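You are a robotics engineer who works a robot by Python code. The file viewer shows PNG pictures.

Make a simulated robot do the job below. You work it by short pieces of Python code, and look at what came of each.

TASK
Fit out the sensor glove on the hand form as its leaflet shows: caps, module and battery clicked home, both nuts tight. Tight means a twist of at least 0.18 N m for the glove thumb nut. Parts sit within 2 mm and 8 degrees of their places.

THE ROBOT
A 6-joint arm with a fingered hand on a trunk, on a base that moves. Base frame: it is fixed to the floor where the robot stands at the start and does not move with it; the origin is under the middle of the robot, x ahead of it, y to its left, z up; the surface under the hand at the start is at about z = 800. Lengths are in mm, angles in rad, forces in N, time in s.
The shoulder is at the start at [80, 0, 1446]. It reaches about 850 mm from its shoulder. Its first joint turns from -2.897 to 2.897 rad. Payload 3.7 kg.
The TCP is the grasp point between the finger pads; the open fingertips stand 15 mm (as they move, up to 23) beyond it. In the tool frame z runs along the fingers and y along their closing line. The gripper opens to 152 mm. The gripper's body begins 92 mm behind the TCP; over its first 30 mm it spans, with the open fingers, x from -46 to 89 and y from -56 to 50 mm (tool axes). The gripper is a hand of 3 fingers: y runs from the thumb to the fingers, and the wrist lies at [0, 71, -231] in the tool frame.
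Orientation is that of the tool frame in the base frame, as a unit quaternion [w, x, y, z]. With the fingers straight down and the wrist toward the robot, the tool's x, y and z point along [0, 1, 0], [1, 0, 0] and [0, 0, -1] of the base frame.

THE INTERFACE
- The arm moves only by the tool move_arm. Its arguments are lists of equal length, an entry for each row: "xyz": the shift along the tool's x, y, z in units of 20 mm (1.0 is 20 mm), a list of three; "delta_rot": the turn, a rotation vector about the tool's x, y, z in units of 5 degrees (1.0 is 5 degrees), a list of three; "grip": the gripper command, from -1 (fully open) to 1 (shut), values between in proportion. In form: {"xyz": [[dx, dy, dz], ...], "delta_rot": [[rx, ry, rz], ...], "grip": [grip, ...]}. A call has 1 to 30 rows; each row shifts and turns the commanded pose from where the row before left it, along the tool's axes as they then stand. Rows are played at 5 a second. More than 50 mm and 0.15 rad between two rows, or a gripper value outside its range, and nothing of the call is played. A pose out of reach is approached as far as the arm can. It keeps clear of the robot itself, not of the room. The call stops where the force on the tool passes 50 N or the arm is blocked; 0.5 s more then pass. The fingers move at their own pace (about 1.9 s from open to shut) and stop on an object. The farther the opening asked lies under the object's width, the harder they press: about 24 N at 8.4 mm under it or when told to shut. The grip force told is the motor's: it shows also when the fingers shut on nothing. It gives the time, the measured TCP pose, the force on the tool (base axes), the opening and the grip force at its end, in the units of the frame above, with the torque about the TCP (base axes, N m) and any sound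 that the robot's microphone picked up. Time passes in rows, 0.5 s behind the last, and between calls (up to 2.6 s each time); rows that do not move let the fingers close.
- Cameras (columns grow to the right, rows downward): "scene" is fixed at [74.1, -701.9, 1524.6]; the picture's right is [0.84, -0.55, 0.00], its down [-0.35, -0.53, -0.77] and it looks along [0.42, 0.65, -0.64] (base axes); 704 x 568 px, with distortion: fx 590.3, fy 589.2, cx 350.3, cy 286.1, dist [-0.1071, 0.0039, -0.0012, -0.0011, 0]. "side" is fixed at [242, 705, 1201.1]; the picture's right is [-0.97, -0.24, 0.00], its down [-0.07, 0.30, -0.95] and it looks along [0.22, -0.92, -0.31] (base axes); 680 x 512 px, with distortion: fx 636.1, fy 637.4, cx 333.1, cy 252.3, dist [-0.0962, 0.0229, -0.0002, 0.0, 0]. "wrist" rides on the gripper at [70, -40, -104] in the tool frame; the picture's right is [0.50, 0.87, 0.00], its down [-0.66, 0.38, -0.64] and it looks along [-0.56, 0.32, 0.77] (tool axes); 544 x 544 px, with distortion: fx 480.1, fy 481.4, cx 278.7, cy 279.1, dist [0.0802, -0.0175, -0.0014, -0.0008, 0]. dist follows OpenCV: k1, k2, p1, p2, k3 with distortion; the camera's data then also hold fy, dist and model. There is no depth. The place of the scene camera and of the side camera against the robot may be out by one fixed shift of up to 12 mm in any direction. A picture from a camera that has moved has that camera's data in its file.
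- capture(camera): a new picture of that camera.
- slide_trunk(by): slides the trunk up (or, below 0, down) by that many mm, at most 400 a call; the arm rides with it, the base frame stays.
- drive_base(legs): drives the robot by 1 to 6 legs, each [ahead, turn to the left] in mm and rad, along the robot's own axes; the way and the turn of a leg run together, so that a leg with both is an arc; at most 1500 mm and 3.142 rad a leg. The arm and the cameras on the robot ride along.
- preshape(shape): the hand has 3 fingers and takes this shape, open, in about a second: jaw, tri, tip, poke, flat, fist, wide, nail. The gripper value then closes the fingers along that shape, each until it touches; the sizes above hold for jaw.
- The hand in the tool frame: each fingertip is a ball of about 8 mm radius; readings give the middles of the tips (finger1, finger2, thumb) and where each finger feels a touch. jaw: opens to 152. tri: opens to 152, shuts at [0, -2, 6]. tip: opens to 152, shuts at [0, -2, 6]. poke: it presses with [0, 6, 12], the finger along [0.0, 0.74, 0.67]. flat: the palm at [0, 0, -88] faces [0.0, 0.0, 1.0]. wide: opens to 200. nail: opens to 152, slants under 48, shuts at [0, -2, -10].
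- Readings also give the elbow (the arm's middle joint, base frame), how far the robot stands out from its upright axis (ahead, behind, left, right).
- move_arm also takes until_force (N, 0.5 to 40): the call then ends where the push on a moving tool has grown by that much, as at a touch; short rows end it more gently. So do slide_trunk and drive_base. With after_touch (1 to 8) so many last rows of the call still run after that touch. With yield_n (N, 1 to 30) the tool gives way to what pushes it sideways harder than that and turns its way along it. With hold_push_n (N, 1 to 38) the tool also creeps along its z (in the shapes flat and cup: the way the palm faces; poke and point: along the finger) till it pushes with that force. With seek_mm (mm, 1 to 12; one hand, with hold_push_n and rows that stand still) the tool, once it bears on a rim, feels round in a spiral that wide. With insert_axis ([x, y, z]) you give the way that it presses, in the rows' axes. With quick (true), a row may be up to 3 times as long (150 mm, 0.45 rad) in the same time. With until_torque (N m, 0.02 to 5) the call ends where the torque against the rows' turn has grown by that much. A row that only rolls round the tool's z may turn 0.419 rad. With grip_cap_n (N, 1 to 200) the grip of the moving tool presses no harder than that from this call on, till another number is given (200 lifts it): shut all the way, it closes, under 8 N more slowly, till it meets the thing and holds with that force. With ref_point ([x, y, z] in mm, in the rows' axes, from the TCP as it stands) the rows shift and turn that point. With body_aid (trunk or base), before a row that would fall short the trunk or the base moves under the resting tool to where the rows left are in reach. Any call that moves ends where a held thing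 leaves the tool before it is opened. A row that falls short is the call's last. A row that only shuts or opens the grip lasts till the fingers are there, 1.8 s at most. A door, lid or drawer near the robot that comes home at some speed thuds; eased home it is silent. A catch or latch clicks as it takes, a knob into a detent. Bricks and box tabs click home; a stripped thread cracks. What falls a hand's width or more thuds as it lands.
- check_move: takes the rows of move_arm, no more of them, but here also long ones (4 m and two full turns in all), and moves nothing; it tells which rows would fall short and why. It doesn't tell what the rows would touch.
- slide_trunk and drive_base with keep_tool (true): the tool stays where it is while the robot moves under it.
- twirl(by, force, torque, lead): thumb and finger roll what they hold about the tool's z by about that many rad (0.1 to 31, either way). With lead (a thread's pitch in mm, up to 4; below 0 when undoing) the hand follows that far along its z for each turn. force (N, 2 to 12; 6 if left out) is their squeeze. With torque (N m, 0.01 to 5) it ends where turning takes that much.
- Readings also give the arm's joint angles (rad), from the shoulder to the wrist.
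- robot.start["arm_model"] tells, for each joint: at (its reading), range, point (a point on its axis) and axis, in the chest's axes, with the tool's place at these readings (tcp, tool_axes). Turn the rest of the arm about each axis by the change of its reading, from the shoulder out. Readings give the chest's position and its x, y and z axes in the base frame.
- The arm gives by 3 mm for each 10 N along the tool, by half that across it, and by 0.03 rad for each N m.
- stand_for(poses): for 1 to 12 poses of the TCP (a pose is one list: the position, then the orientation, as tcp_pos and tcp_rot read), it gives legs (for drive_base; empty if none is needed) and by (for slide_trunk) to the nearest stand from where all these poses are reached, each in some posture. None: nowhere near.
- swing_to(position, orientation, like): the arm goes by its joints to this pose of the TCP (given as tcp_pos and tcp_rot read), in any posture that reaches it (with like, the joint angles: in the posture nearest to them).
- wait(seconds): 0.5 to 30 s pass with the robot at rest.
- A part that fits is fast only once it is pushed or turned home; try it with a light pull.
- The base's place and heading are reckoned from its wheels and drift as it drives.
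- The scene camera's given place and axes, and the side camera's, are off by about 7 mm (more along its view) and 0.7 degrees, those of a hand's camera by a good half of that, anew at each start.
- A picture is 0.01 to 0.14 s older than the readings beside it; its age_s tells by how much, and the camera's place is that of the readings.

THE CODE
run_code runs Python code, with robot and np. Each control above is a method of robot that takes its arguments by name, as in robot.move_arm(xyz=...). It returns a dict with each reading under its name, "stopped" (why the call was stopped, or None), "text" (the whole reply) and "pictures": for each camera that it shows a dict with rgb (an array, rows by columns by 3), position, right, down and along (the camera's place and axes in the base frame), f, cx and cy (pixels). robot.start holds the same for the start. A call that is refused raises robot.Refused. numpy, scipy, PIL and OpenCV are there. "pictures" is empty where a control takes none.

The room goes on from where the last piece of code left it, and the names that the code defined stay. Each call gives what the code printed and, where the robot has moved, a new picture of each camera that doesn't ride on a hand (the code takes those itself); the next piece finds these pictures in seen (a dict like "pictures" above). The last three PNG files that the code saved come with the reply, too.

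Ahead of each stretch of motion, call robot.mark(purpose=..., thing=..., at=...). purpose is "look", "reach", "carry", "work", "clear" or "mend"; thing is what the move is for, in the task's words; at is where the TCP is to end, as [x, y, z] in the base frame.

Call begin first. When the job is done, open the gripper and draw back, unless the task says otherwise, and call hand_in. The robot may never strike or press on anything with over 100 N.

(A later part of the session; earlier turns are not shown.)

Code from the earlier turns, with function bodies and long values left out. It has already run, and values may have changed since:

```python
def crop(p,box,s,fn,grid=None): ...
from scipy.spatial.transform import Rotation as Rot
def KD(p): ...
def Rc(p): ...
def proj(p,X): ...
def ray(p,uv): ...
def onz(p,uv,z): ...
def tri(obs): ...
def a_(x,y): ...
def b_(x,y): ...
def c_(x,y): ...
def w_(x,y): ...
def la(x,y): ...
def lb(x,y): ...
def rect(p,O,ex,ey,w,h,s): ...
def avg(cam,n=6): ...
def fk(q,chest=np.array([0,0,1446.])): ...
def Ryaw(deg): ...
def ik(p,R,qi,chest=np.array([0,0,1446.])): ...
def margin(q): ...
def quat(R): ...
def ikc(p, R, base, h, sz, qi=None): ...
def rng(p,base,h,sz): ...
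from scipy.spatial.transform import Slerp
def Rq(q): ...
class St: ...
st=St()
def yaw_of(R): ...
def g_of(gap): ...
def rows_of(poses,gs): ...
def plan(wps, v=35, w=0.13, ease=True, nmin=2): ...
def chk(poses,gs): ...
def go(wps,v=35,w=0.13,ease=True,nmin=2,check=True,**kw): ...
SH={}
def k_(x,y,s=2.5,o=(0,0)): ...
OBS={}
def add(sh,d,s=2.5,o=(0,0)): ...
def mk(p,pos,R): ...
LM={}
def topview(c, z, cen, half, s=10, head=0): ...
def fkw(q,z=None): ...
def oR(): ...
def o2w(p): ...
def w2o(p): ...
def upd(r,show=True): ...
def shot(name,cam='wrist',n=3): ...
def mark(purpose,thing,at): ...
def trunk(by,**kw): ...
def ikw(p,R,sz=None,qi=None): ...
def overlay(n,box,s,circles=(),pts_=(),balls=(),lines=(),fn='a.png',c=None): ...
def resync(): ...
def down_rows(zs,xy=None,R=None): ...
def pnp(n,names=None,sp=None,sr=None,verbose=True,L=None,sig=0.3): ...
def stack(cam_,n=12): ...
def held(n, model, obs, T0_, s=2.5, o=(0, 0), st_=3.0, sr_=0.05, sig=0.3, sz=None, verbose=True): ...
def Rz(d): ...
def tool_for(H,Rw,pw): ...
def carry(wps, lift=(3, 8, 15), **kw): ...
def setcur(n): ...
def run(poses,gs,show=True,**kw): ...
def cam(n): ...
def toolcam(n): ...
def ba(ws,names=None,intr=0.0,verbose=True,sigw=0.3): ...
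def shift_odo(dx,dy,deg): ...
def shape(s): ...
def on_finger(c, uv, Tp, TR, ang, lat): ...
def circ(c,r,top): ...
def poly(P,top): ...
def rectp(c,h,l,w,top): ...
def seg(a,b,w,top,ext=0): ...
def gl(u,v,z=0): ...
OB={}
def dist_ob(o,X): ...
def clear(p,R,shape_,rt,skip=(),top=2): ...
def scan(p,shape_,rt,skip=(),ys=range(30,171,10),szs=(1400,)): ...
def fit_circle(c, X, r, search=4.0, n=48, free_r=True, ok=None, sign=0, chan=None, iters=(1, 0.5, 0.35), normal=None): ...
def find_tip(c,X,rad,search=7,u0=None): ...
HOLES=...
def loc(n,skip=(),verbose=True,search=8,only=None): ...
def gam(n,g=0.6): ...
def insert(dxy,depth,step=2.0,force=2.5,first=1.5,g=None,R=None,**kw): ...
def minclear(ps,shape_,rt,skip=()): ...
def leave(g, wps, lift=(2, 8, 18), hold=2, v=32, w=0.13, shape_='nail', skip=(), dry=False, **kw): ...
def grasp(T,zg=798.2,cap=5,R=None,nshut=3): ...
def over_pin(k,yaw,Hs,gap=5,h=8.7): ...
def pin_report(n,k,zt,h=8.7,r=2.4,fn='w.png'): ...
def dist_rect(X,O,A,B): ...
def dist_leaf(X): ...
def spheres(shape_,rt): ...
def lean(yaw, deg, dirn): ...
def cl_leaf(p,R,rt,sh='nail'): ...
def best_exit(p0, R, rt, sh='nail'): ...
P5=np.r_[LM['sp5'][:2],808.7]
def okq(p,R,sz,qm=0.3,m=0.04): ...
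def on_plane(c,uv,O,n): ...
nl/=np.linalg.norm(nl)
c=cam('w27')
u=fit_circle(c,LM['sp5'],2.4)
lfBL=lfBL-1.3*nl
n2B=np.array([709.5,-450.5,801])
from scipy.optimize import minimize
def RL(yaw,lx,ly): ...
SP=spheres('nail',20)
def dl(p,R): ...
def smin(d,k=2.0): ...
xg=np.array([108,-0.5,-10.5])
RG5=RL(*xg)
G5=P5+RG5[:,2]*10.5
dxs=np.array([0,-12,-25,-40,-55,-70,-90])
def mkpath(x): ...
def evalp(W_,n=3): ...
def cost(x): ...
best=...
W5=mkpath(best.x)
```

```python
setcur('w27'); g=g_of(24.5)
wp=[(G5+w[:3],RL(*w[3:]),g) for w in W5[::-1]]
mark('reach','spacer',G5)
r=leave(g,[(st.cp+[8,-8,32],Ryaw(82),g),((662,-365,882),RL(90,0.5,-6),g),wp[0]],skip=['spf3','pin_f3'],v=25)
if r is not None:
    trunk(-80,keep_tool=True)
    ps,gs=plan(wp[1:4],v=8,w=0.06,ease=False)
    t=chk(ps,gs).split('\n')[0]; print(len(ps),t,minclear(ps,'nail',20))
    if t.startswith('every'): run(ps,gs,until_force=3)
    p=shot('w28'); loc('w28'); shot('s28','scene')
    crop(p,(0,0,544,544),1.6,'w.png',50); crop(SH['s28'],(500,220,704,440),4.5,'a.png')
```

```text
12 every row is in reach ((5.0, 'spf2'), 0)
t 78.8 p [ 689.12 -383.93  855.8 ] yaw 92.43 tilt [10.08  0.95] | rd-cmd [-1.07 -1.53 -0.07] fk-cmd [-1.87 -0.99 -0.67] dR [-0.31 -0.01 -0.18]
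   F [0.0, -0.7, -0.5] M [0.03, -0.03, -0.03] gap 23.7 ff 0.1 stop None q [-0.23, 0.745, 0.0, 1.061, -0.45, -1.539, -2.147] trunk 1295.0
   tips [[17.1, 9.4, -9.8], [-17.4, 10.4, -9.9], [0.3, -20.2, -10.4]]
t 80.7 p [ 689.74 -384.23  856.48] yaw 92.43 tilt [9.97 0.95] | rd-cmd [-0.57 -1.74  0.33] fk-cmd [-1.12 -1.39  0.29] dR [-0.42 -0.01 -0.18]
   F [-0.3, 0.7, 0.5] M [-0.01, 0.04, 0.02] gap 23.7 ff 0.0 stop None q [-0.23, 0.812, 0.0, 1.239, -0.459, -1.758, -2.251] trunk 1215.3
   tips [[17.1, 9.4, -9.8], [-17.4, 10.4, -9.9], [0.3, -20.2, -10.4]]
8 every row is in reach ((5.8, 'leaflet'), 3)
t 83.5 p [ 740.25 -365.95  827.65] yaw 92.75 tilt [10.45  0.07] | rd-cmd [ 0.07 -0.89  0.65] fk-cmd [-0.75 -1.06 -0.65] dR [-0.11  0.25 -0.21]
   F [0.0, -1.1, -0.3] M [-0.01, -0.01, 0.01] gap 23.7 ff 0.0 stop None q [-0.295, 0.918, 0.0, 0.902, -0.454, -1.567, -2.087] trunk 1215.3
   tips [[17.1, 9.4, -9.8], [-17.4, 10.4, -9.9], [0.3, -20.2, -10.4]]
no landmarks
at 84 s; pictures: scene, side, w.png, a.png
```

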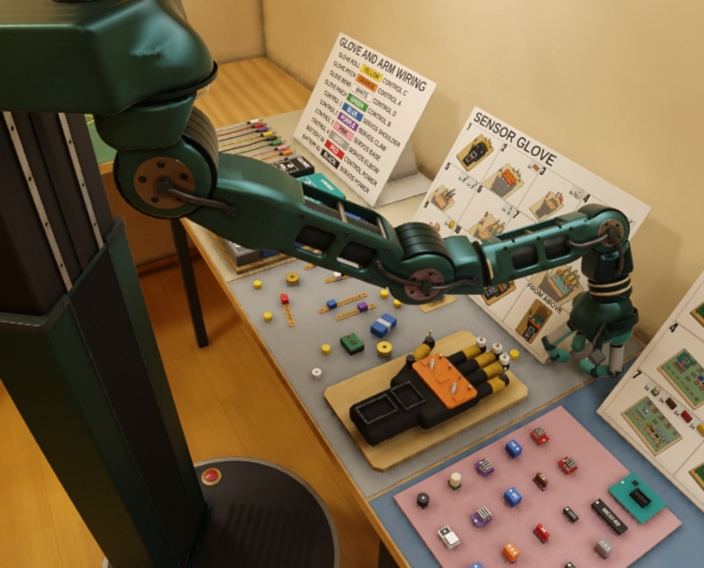

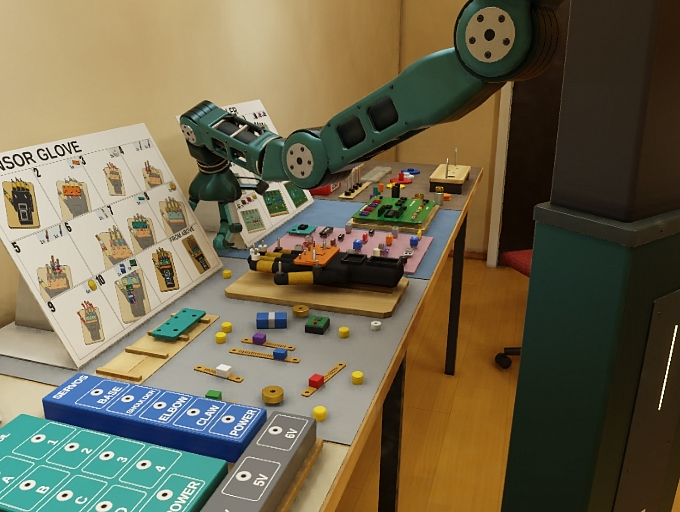

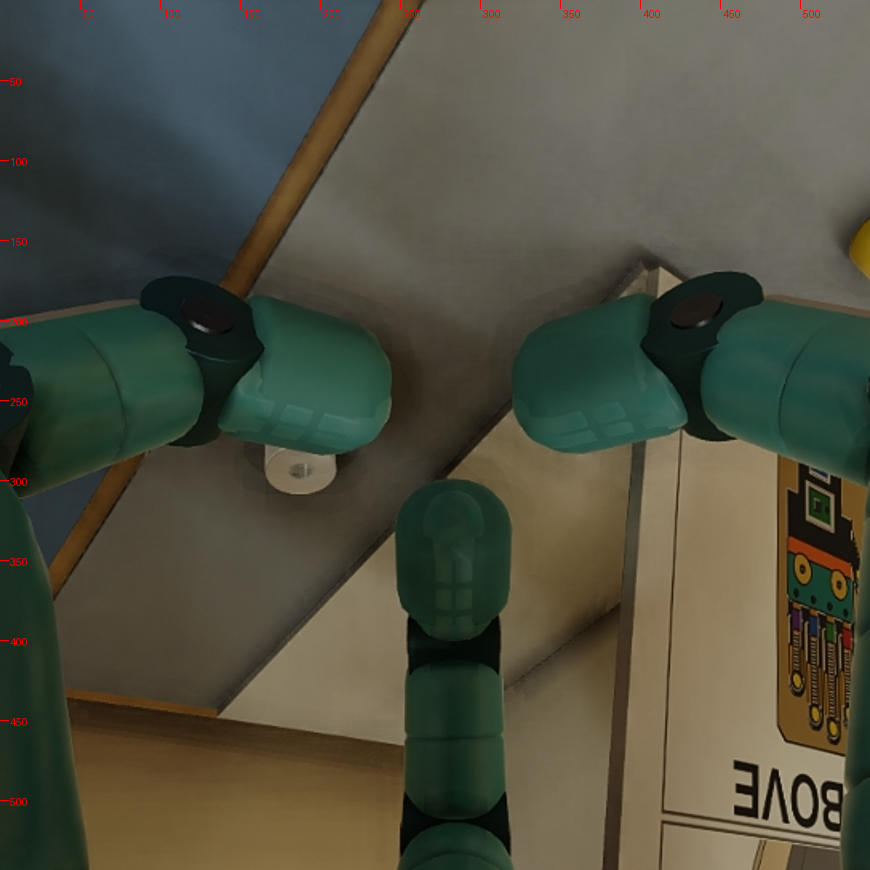

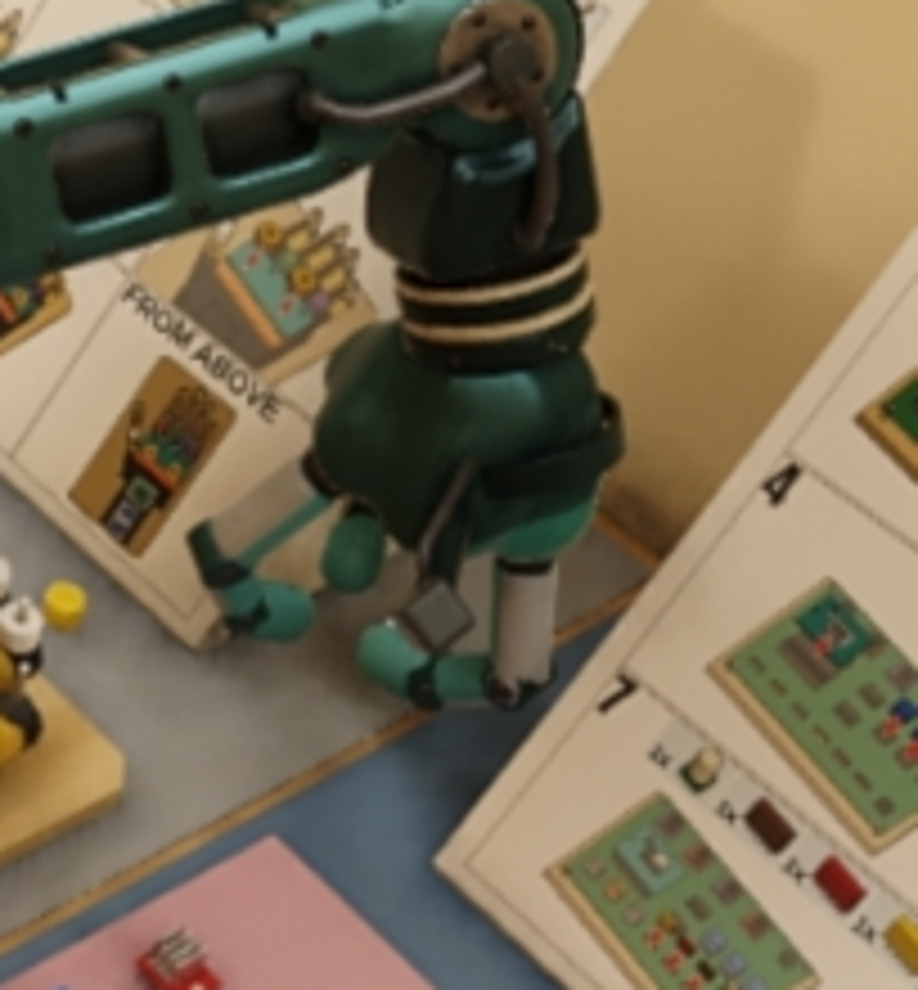

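```python
OBS['sp5']['w28']=k_(300,470,1.6); print(proj(cam('w28'),LM['sp5']),OBS['sp5']['w28'])
ps,gs=plan(wp[4:],v=7,w=0.06,ease=False)
t=chk(ps,gs).split('\n')[0]; print(len(ps),t,minclear(ps,'nail',20))
if t.startswith('every'): run(ps,gs,until_force=3)
p=shot('w29'); loc('w29')
t=fit_circle(cam('w29'),LM['sp5'],7.5,search=6); print(t)
crop(gam('w29',0.7),(0,0,544,544),1.6,'w.png',50)
```

```text
[[192.25 292.94]] (187.0, 293.25)
8 every row is in reach ((3.6, 'leaflet'), 7)
t 85.8 p [ 780.55 -371.54  811.51] yaw 108.32 tilt [10.34 -0.84] | rd-cmd [-0.   -0.69  1.12] fk-cmd [-0.08  0.18 -0.85] dR [-0.16 -0.36 -0.06]
   F [0.2, -0.4, -0.3] M [0.01, 0.0, 0.01] gap 23.7 ff 0.0 stop None q [-0.295, 1.038, 0.0, 0.578, -0.368, -1.223, -2.22] trunk 1215.3
   tips [[17.1, 9.4, -9.8], [-17.4, 10.4, -9.9], [0.3, -20.2, -10.4]]
w29 pose [ 779.51 -370.54  811.69] yaw 108.31 d [-1.04  1.    0.18] [ 0.  0. -0.] | ep-cmd [-1.08  0.75  0.32] rms 0.05 []
   used ['sp5']
(array([271.33, 247.37]), array([ 780.52, -373.35,  808.7 ]), np.float64(7.659263322410219), np.float64(0.6458333333333334))
at 86 s; pictures: scene, side, w.png
```

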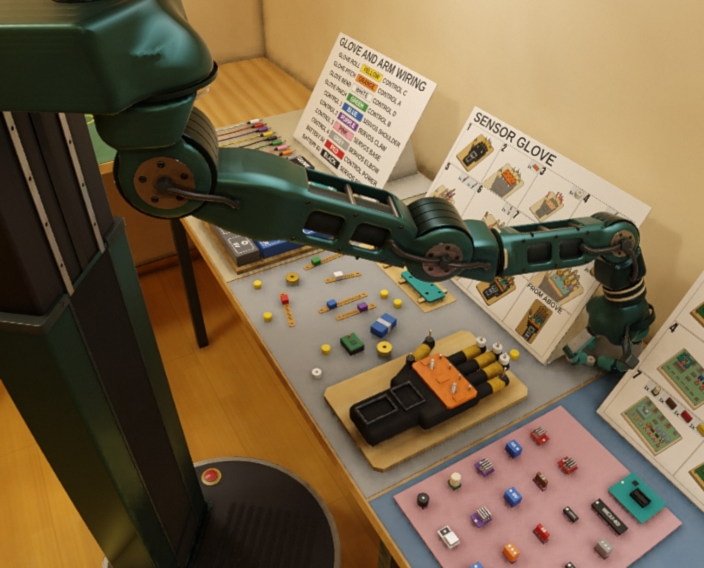

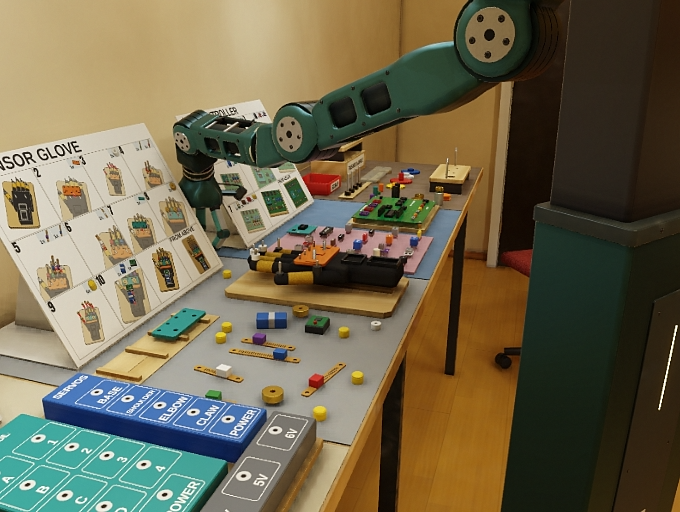

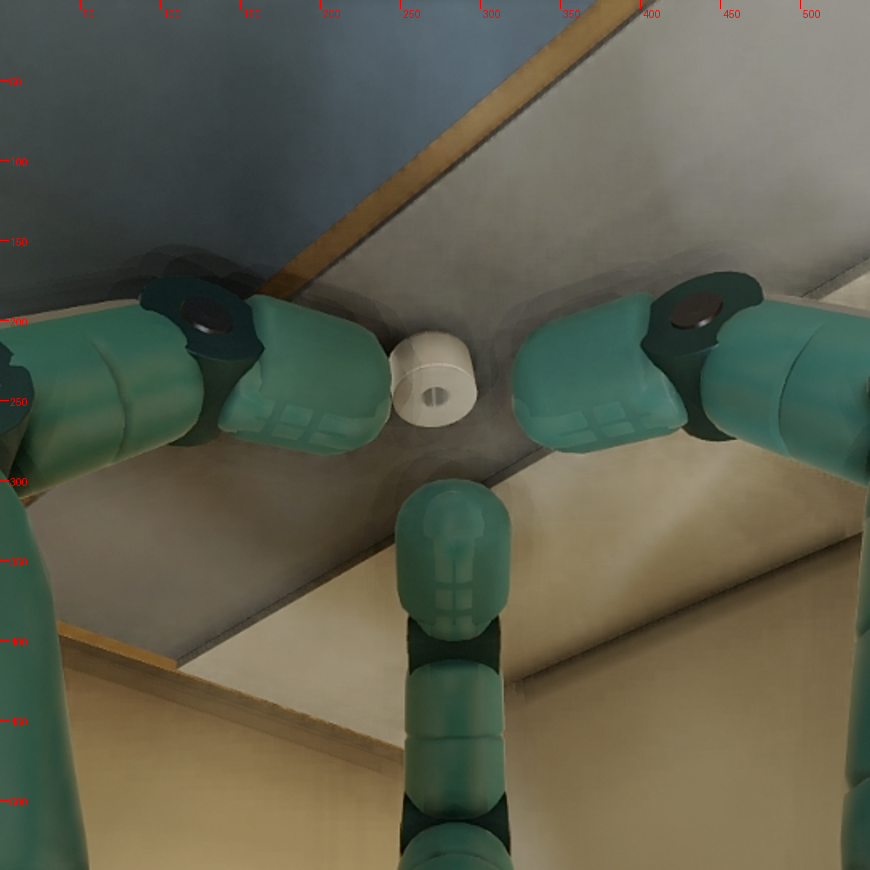

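```python
setcur('w29')
ps=[(np.r_[G5[:2]+[0,-0.3],z],RG5) for z in (808,804.5,802,800.5,799.3,798.3)]
run(ps,[g]*len(ps),until_force=6)
p=shot('w30'); loc('w30')
crop(gam('w30',0.7),(130,150,430,400),3,'w.png',50)
```

```text
t 87.3 p [ 781.62 -374.3   799.48] yaw 108.45 tilt [10.66 -0.55] | rd-cmd [ 0.98 -1.8   1.3 ] fk-cmd [ 1.08 -3.62  1.06] dR [ 0.15 -0.1   0.1 ]
   F [2.3, -0.5, 3.6] M [-0.11, -0.04, 0.03] gap 24.4 ff 0.1 stop None q [-0.29, 1.101, 0.0, 0.396, -0.386, -1.115, -2.178] trunk 1215.4
   tips [[17.1, 9.4, -9.8], [-17.4, 10.4, -9.9], [0.2, -20.4, -11.1]]
   >> touch: [-, -, [3.6, -22.2, -2.8]]
w30 pose [ 781.4  -373.18  800.39] yaw 108.45 d [-0.22  1.12  0.91] [-0. -0. -0.] | ep-cmd [ 0.81 -1.59  2.09] rms 0.05 []
   used ['sp5']
at 87 s; pictures: scene, side, w.png
```

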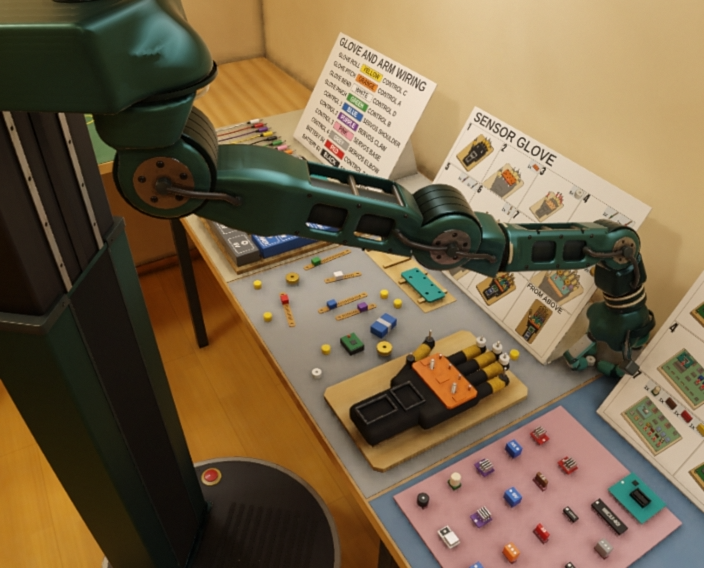

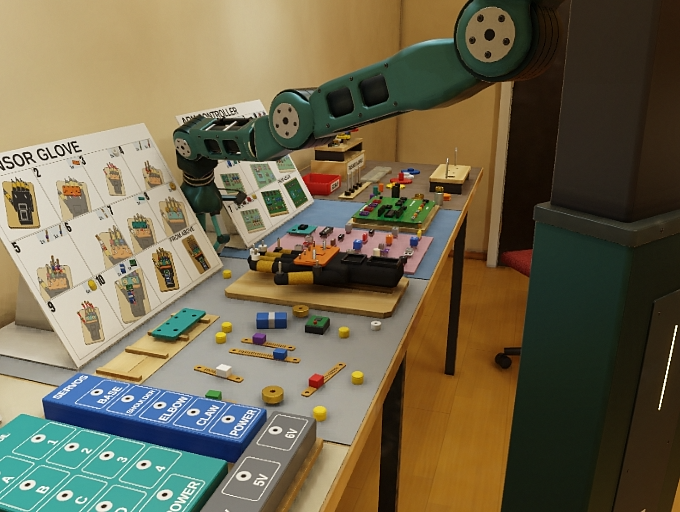

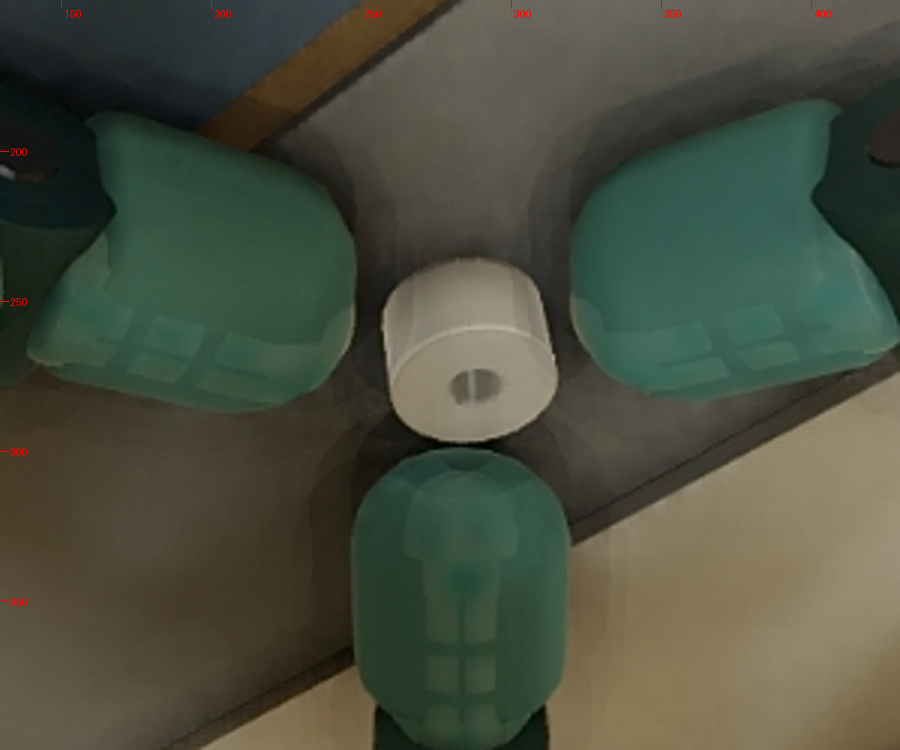

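```python
p0=st.cp+[0,0.6,0]
ps=[(p0+[0,0,-0.4],RG5),(p0+[0,0,-1.0],RG5),(p0+[0,0,-1.4],RG5)]+[(p0+[0,0,-1.4],RG5)]*3
run(ps,[g_of(19),g_of(15),1,1,1,1],grip_cap_n=7)
p=shot('w31')
print(fit_circle(toolcam('w31'),[0,0,-9.5],2.4,search=7))
crop(gam('w31',0.7),(170,170,390,390),3.5,'w.png',20)
```

```text
t 89.0 p [ 781.09 -374.97  799.05] yaw 108.18 tilt [10.5  -0.36] | rd-cmd [-0.04 -4.09  1.5 ] fk-cmd [ 1.03 -3.87  2.8 ] dR [ 0.    0.13 -0.12]
   F [-1.8, -1.5, 5.3] M [-0.04, -0.03, -0.01] gap 16.0 ff 5.1 stop None q [-0.29, 1.117, 0.0, 0.356, -0.389, -1.096, -2.168] trunk 1216.9
   tips [[10.8, 5.7, -12.0], [-11.1, 6.7, -13.1], [0.0, -15.5, -11.7]]
   >> mean force: [-0.93, -2.03, 5.81]
   >> touch: [[6.4, 3.4, -10.3], [-6.6, 2.4, -8.4], [0.7, -11.1, -4.9]]
   (resync)
(array([279.27, 278.34]), array([ 0.06, -0.9 , -9.5 ]), np.float64(1.9319202771511756), np.float64(0.5208333333333334))
at 89 s; pictures: scene, side, w.png
```

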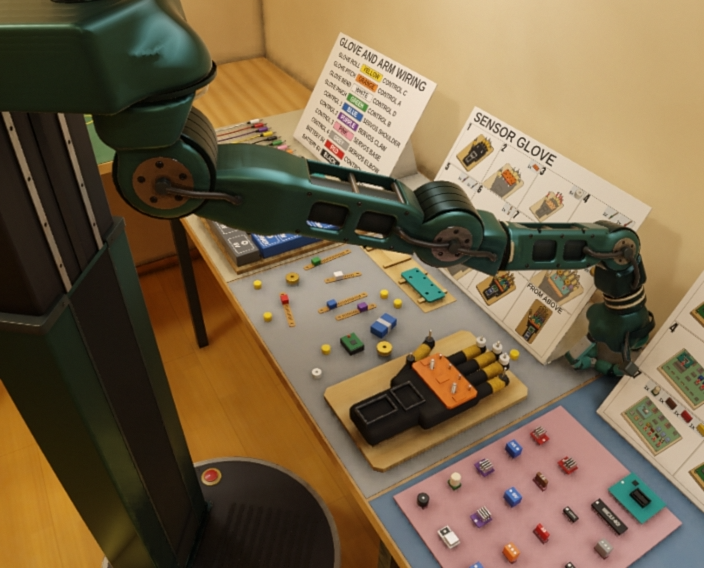

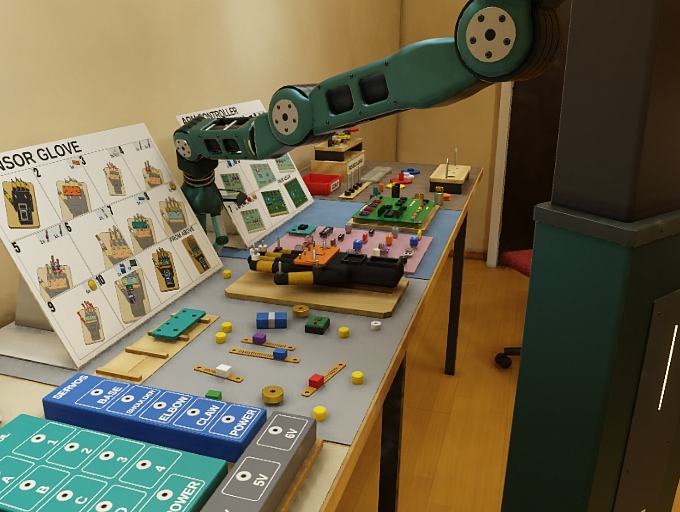

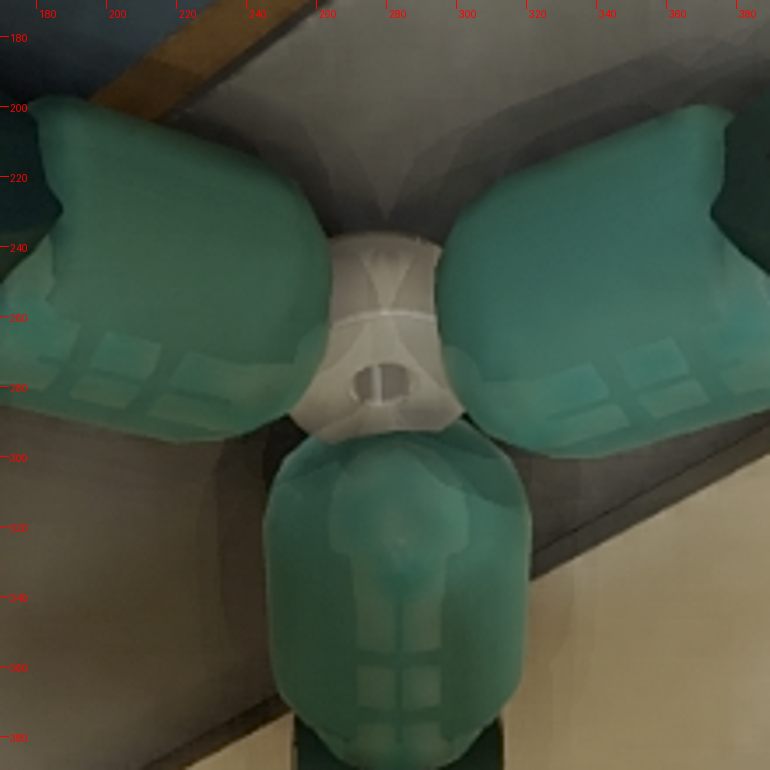

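```python
st.cp=p0+[0,0,-1.4]; st.cR=RG5
mark('carry','spacer',[LM['f4'][0],LM['f4'][1],852])
p1=st.cp+[0,-0.8,0]
run([(p1+[0,0,h],RG5) for h in (2,5,9,14)],[1]*4,grip_cap_n=5)
p=shot('w32')
print(fit_circle(toolcam('w32'),[0,0,-9.5],2.4,search=7))
crop(gam('w32',0.7),(170,170,390,390),3.5,'w.png',20)
```

```text
t 90.2 p [ 780.08 -374.12  810.9 ] yaw 108.31 tilt [10.61 -0.22] | rd-cmd [-0.24 -2.59 -0.1 ] fk-cmd [-0.78 -2.08  0.1 ] dR [0.1  0.25 0.02]
   F [-0.3, -0.1, -0.6] M [-0.02, 0.04, 0.0] gap 13.7 ff 4.9 stop None q [-0.29, 1.068, 0.0, 0.508, -0.37, -1.194, -2.213] trunk 1217.2
   tips [[10.8, 5.7, -12.0], [-11.5, 6.5, -11.8], [0.2, -13.8, -11.3]]
   >> touch: [[5.8, 3.4, -5.5], [-8.1, 1.7, -5.1], [-2.5, -9.2, -5.0]]
(array([283.27, 278.86]), array([ 0.43,  0.11, -9.5 ]), np.float64(3.4241272868103825), np.float64(0.375))
at 90 s; pictures: scene, side, w.png
```

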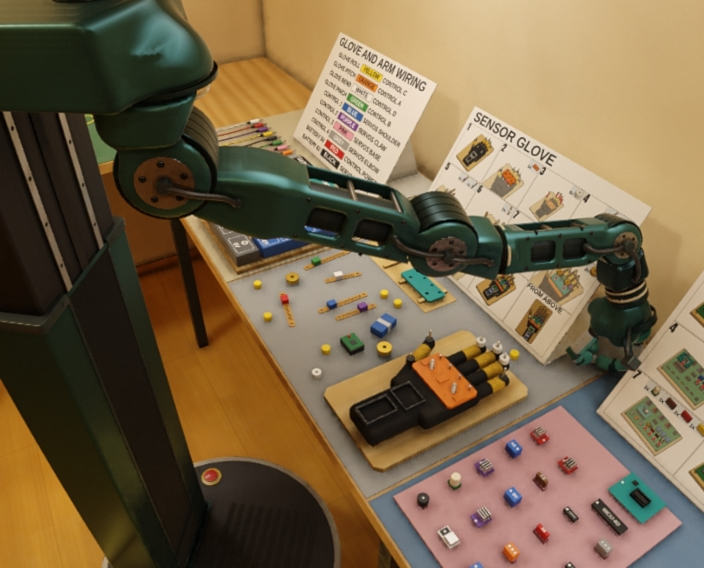

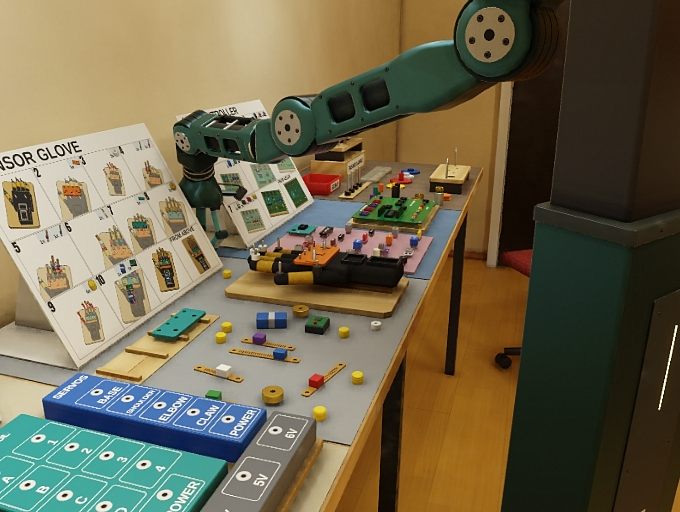

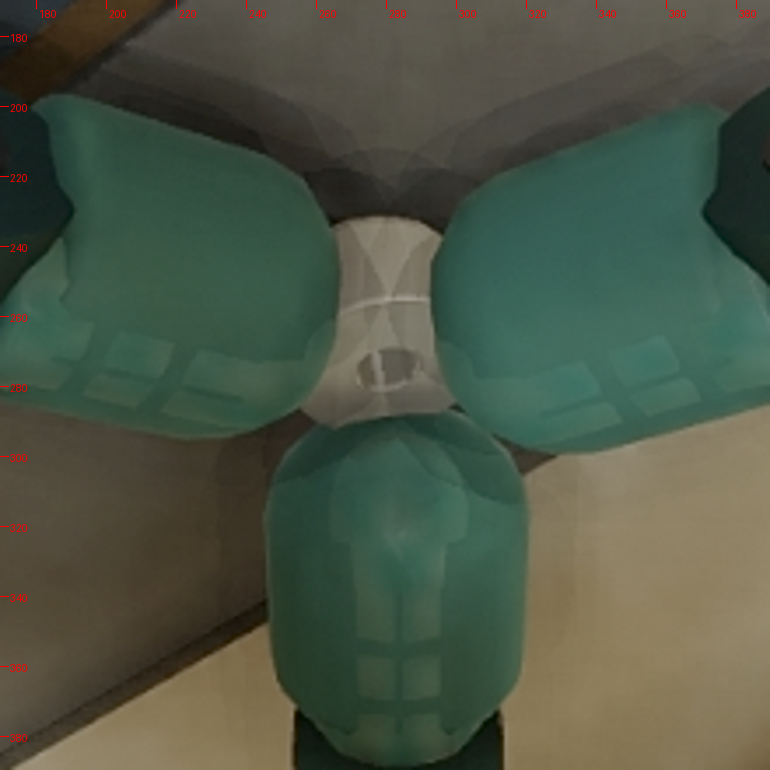

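```python
del OB['sp5']; del HOLES['sp5']
OB['pink']=poly([(648,-408),(330,-390),(320,-700),(632,-715)],815)
for x in (720,710,700,690):
    for y in (-378,-388):
        b=max((clear([x,y,798.3],Ryaw(a),'nail',20,top=1)[0],a) for a in range(80,135,5)); print(x,y,b,clear([x,y,798.3],Ryaw(90),'nail',20,top=1))
```

```text
720 -378 ((7.5, 'leaflet'), 80) [(4.7, 'leaflet')]
720 -388 ((5.8, 'leaflet'), 80) [(-0.2, 'leaflet')]
710 -378 ((13.5, 'leaflet'), 80) [(7.2, 'leaflet')]
710 -388 ((12.8, 'leaflet'), 80) [(6.0, 'leaflet')]
700 -378 ((14.4, 'leaflet'), 80) [(5.5, 'leaflet')]
700 -388 ((15.2, 'board'), 80) [(12.2, 'board')]
690 -378 ((5.3, 'board'), 80) [(1.7, 'board')]
690 -388 ((6.0, 'board'), 80) [(4.2, 'board')]
at 90 s; pictures: none, as the robot has not moved
```

```python
dxs=np.array([0,-12,-25,-40,-55,-66,-75])
def evalp2(W_,n=3):
    out=[]
    for i in range(len(W_)-1):
        for t in np.arange(1,n+1)/n:
            w=W_[i]*(1-t)+W_[i+1]*t; out.append(cl_leaf(G5+w[:3],RL(*w[3:]),14.5)[0])
    return np.array(out)
def mk2(x):
    x=x.reshape(-1,2); return np.r_[[np.r_[0,-1.5,13,xg]],np.c_[dxs[1:],x[:,0],[13,13,12,11,10,8],x[:,1],[-0.5]*6,[-10.5]*6]]
def cost(x):
    W_=mk2(x); e=evalp2(W_); d2=np.diff(np.diff(W_[:,[1,3]],axis=0)/np.diff(dxs)[:,None]*-15,axis=0)
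    return np.sum(np.maximum(8-e,0)**2)+0.03*np.sum(d2**2)+0.1*((W_[-1,1]+10)**2+(W_[-1,3]-83)**2)
r=minimize(cost,np.array([[0,95]]*6,float).ravel(),method='BFGS'); W6=mk2(r.x); print(W6); print(evalp2(W6).round(1))
ps,gs=plan([(G5+w[:3],RL(*w[3:]),1) for w in W6[1:]],v=12,w=0.08)
print(len(ps),chk(ps,gs).split('\n')[0],minclear(ps,'nail',14.5))
```

```text
[[  0.    -1.5   13.   108.    -0.5  -10.5 ]
 [-12.    -3.69  13.    97.77  -0.5  -10.5 ]
 [-25.    -4.33  13.    94.21  -0.5  -10.5 ]
 [-40.     3.11  12.    93.13  -0.5  -10.5 ]
 [-55.     5.55  11.    90.23  -0.5  -10.5 ]
 [-66.    -0.21  10.    86.75  -0.5  -10.5 ]
 [-75.    -7.69   8.    83.41  -0.5  -10.5 ]]
[ 5.6  6.1  6.7  7.   7.5  7.6  7.6  7.7  8.2  7.3  7.8  9.5  9.3 10.2 11.9 13.3 15.2 17.6]
11 every row is in reach ((4.1, 'leaflet'), 0)
at 90 s; pictures: scene, side
```

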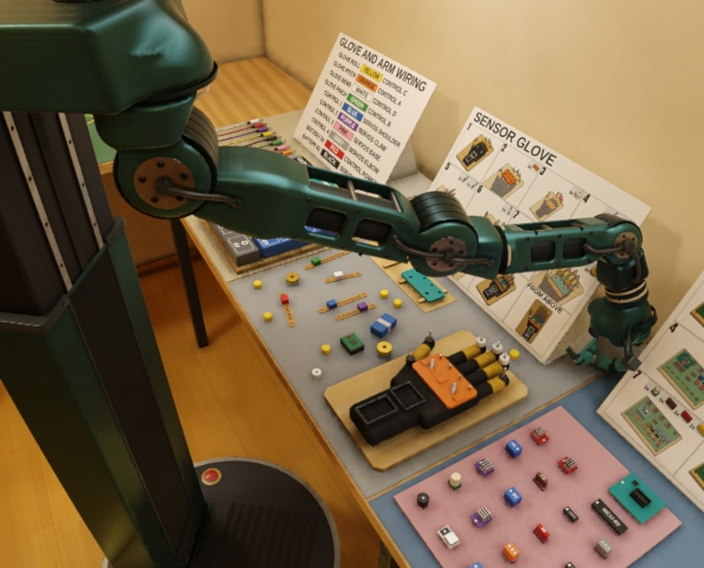

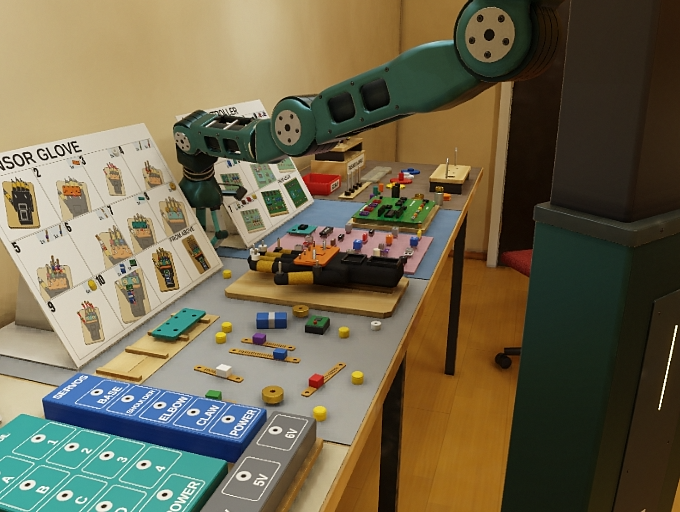

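```python
pe,Re=ps[-1]
ps2=ps+[(pe+[0,-1,-3],Re),(pe+[0,-1,-4.7],Re),(pe+[0,-1,-6],Re)]
mark('mend','spacer',ps2[-1][0])
run(ps2,[1]*len(ps2),until_force=3)
p=shot('w33')
crop(gam('w33',0.7),(170,170,390,390),3.5,'w.png',20)
```

```text
t 94.9 p [ 706.13 -382.82  803.54] yaw 83.20 tilt [10.55 -0.47] | rd-cmd [ 0.15 -2.94  2.92] fk-cmd [ 0.93 -2.75  3.4 ] dR [ 0.06  0.07 -0.14]
   F [0.3, -1.1, 1.9] M [0.02, -0.04, 0.05] gap 12.7 ff 4.8 stop None q [-0.248, 0.84, 0.0, 0.969, -0.487, -1.623, -1.993] trunk 1217.2
   tips [[10.4, 5.5, -10.3], [-11.6, 6.0, -11.6], [0.0, -14.3, -10.4]]
   >> touch: [[6.2, 3.0, -4.8], [-7.1, 0.6, -5.4], [-1.7, -8.9, -5.8]]
at 95 s; pictures: scene, side, w.png
```

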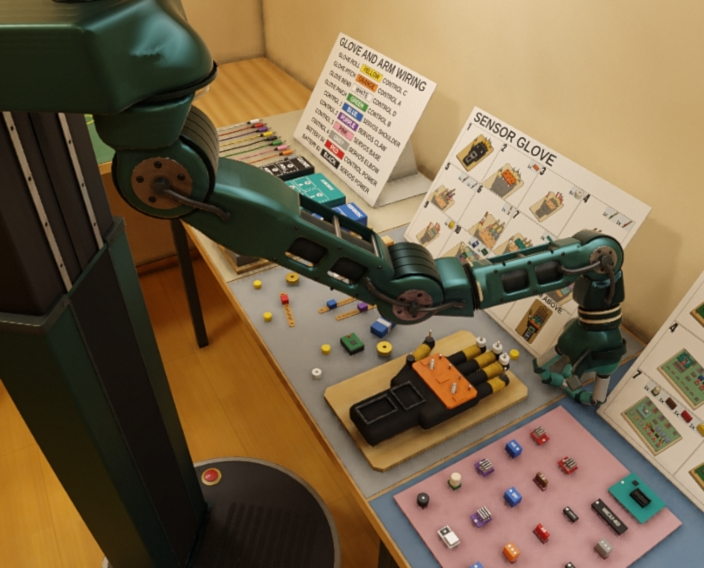

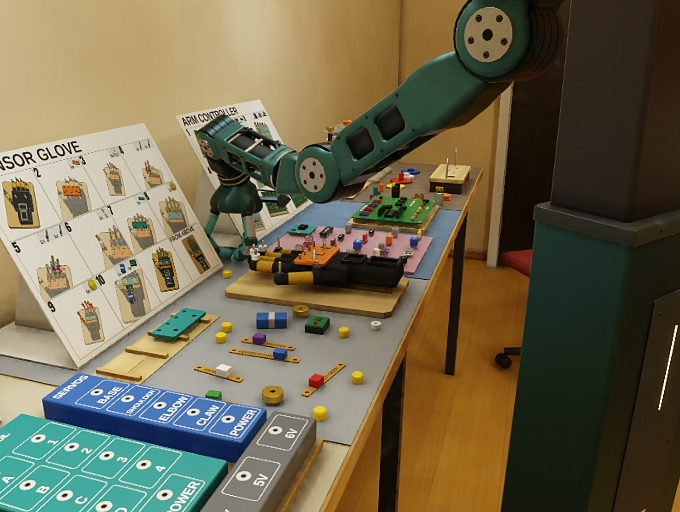

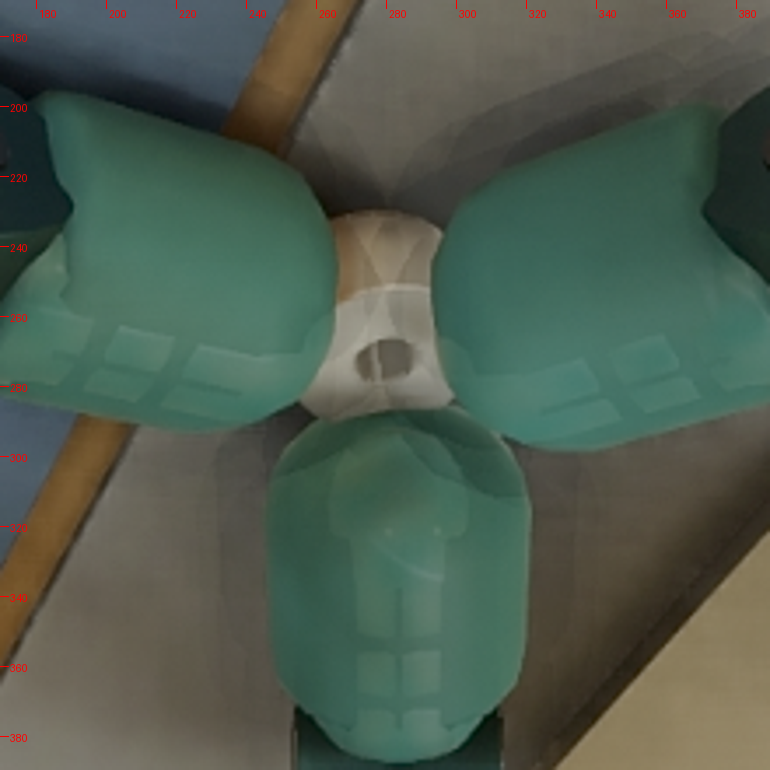

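```python
g=g_of(26); Ry=Ryaw(80); p0=st.cp.copy(); R0=st.cR.copy()
sl=Slerp([0,1],Rot.from_matrix([R0,Ry])); pe=np.array([705.6,-383.0,803.0])
ps=[(p0+[0,0,0.5],R0),(p0+[0,0,2],R0)]+[((p0+[0,0,2])*(1-t)+pe*t,sl(t).as_matrix()) for t in (0.25,0.6,0.9,1)]
run(ps,[g]*len(ps))
p=shot('w34'); c=cam('w34'); t=fit_circle(c,[706,-384,808.7],2.4,search=8); print(t)
crop(gam('w34',0.7),(170,170,390,390),3,'w.png',20)
```

```text
t 97.2 p [ 706.68 -384.15  803.94] yaw 80.08 tilt [0.24 0.09] | rd-cmd [ 1.62 -1.23  0.5 ] fk-cmd [ 0.53 -1.06  1.38] dR [0.24 0.09 0.08]
   F [-0.4, -0.6, 0.6] M [-0.03, -0.01, -0.04] gap 26.2 ff 0.2 stop None q [-0.321, 0.789, 0.0, 1.042, -0.677, -1.637, -1.902] trunk 1217.2
   tips [[18.6, 10.1, -9.9], [-17.7, 10.5, -9.3], [0.5, -21.5, -10.3]]
(array([283.59, 269.18]), array([ 706.76, -383.67,  808.7 ]), np.float64(2.4474562853790722), np.float64(1.0))
at 97 s; pictures: scene, side, w.png
```

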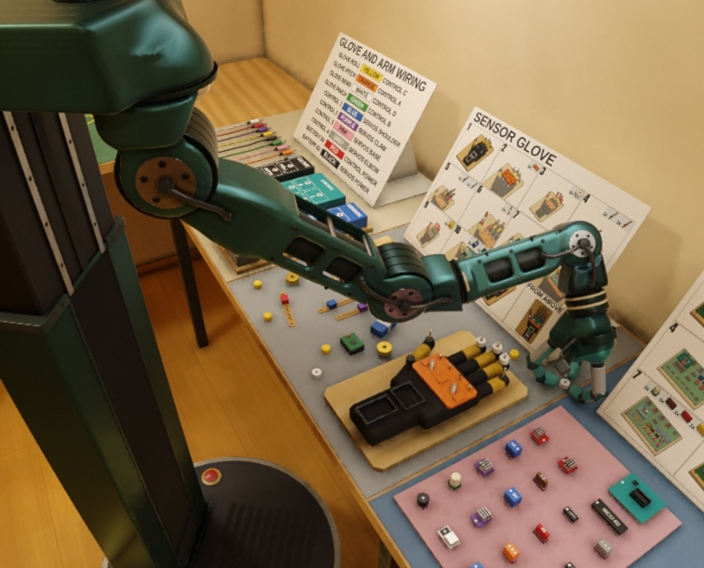

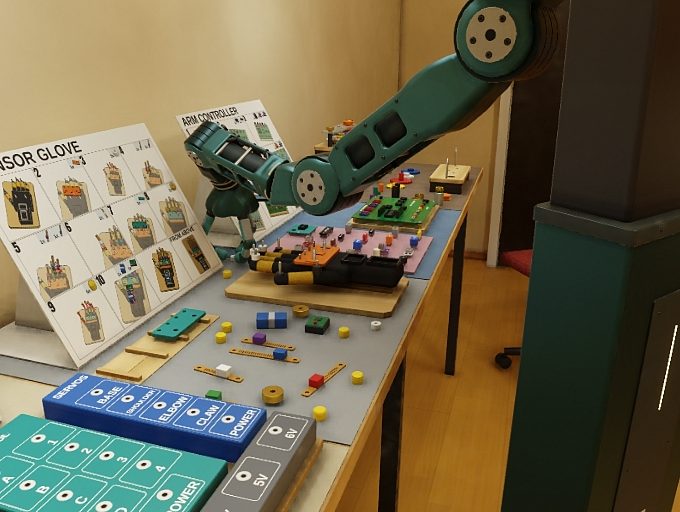

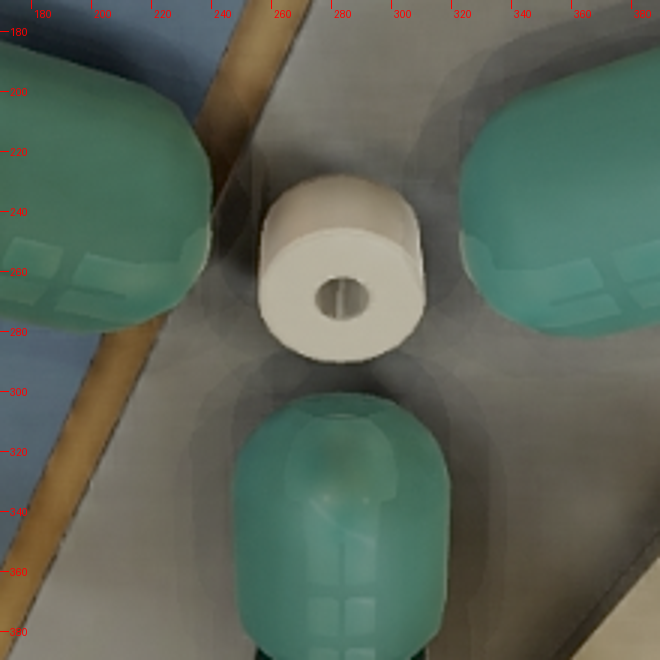

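```python
st.cp=st.p.copy()
grasp([706.7,-383.7],zg=798.0,R=Ry)
p=shot('w35'); t=fit_circle(toolcam('w35'),[0,0,-10.5],2.4,search=5); print(t)
print(minclear([(st.cp+[0,0,h],Ry) for h in range(10,91,10)],'nail',14.5))
if t is not None and t[3]>0.6 and st.r['finger_gap']>9:
    tp,Ry=over_pin('f4',72,t[1]); print(clear(tp-[0,0,18],Ry,'nail',20,['pin_f4']))
    mark('carry','spacer',tp-[0,0,18])
    trunk(88)
    ps,gs=plan([(tp+[30,-14,17],Ryaw(75),1),(tp+[2,-1,12],Ry,1),(tp+[0,0,4],Ry,1),(tp,Ry,1)],v=18)
    tt=chk(ps,gs).split('\n')[0]; print(len(ps),tt,minclear(ps,'nail',14.5))
    if tt.startswith('every'):
        run(ps,gs); p=shot('w36'); loc('w36'); off=pin_report('w36','f4',-10.5)
```

```text
t 99.4 p [ 706.6  -384.7   797.44] yaw 80.08 tilt [0.24 0.09] | rd-cmd [-0.58 -1.02 -1.8 ] fk-cmd [ 0.38 -0.99  0.69] dR [0.24 0.09 0.08]
   F [0.5, 0.2, 0.5] M [0.0, -0.01, 0.03] gap 12.6 ff 4.8 stop None q [-0.321, 0.791, 0.0, 1.016, -0.677, -1.618, -1.888] trunk 1217.2
   tips [[11.7, 7.5, -10.9], [-12.2, 6.7, -11.0], [0.3, -13.7, -11.4]]
   >> mean force: [0.26, 0.25, 0.81]
   >> touch: [[5.3, 3.9, -9.8], [-6.8, 3.5, -10.3], [-1.4, -6.6, -10.7]]
(array([281.01, 285.33]), array([ -1.07,   0.27, -10.5 ]), np.float64(2.4567875918187596), np.float64(0.9791666666666666))
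((14.9, 'leaflet'), 5)
[(1.4, 'spf3'), (5.2, 'fing2')]
t 101.0 p [ 707.01 -384.13  884.23] yaw 80.20 tilt [0.25 0.21] | rd-cmd [ 1.32 -0.34 -2.5 ] fk-cmd [-0.71 -0.52 -1.04] dR [0.25 0.21 0.2 ]
   F [-0.5, 0.9, 0.7] M [0.01, 0.0, 0.0] gap 12.6 ff 4.8 stop None q [-0.321, 0.787, 0.0, 1.018, -0.677, -1.618, -1.887] trunk 1305.1
   tips [[11.7, 7.5, -10.9], [-12.2, 6.7, -11.0], [0.3, -13.7, -11.4]]
   >> touch: [[5.4, 3.6, -11.2], [-6.9, 2.9, -12.0], [-0.6, -6.4, -10.2]]
10 every row is in reach ((7.8, 'pin_f4'), 9)
t 103.5 p [ 597.43 -340.5   869.58] yaw 72.35 tilt [0.09 0.57] | rd-cmd [-0.31 -0.24  0.48] fk-cmd [-0.99  0.19  0.05] dR [0.09 0.57 0.35]
   F [0.1, 0.3, 0.6] M [0.0, -0.02, -0.01] gap 12.6 ff 5.1 stop None q [-0.325, 0.431, 0.0, 1.621, -0.744, -1.894, -1.955] trunk 1305.1
   tips [[11.7, 7.5, -10.9], [-12.2, 6.7, -11.0], [0.3, -13.7, -11.4]]
   >> touch: [[6.6, 3.5, -11.2], [-6.8, 2.9, -10.6], [-1.0, -6.9, -11.3]]
w36 pose [ 597.55 -340.76  868.79] yaw 72.35 d [ 0.12 -0.26 -0.79] [ 0.03  0.02 -0.  ] | ep-cmd [-0.53 -0.29 -0.53] rms 0.50 [('f3', [-1.0, -0.7])]
   used ['f1', 'f2', 'f3', 'gp3']
in hand [ -1.     0.14 -10.5 ] 2.44 0.9166666666666666 | hole-pin [-0.62 -0.4   4.46]
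at 103 s; pictures: scene, side, w.png
```

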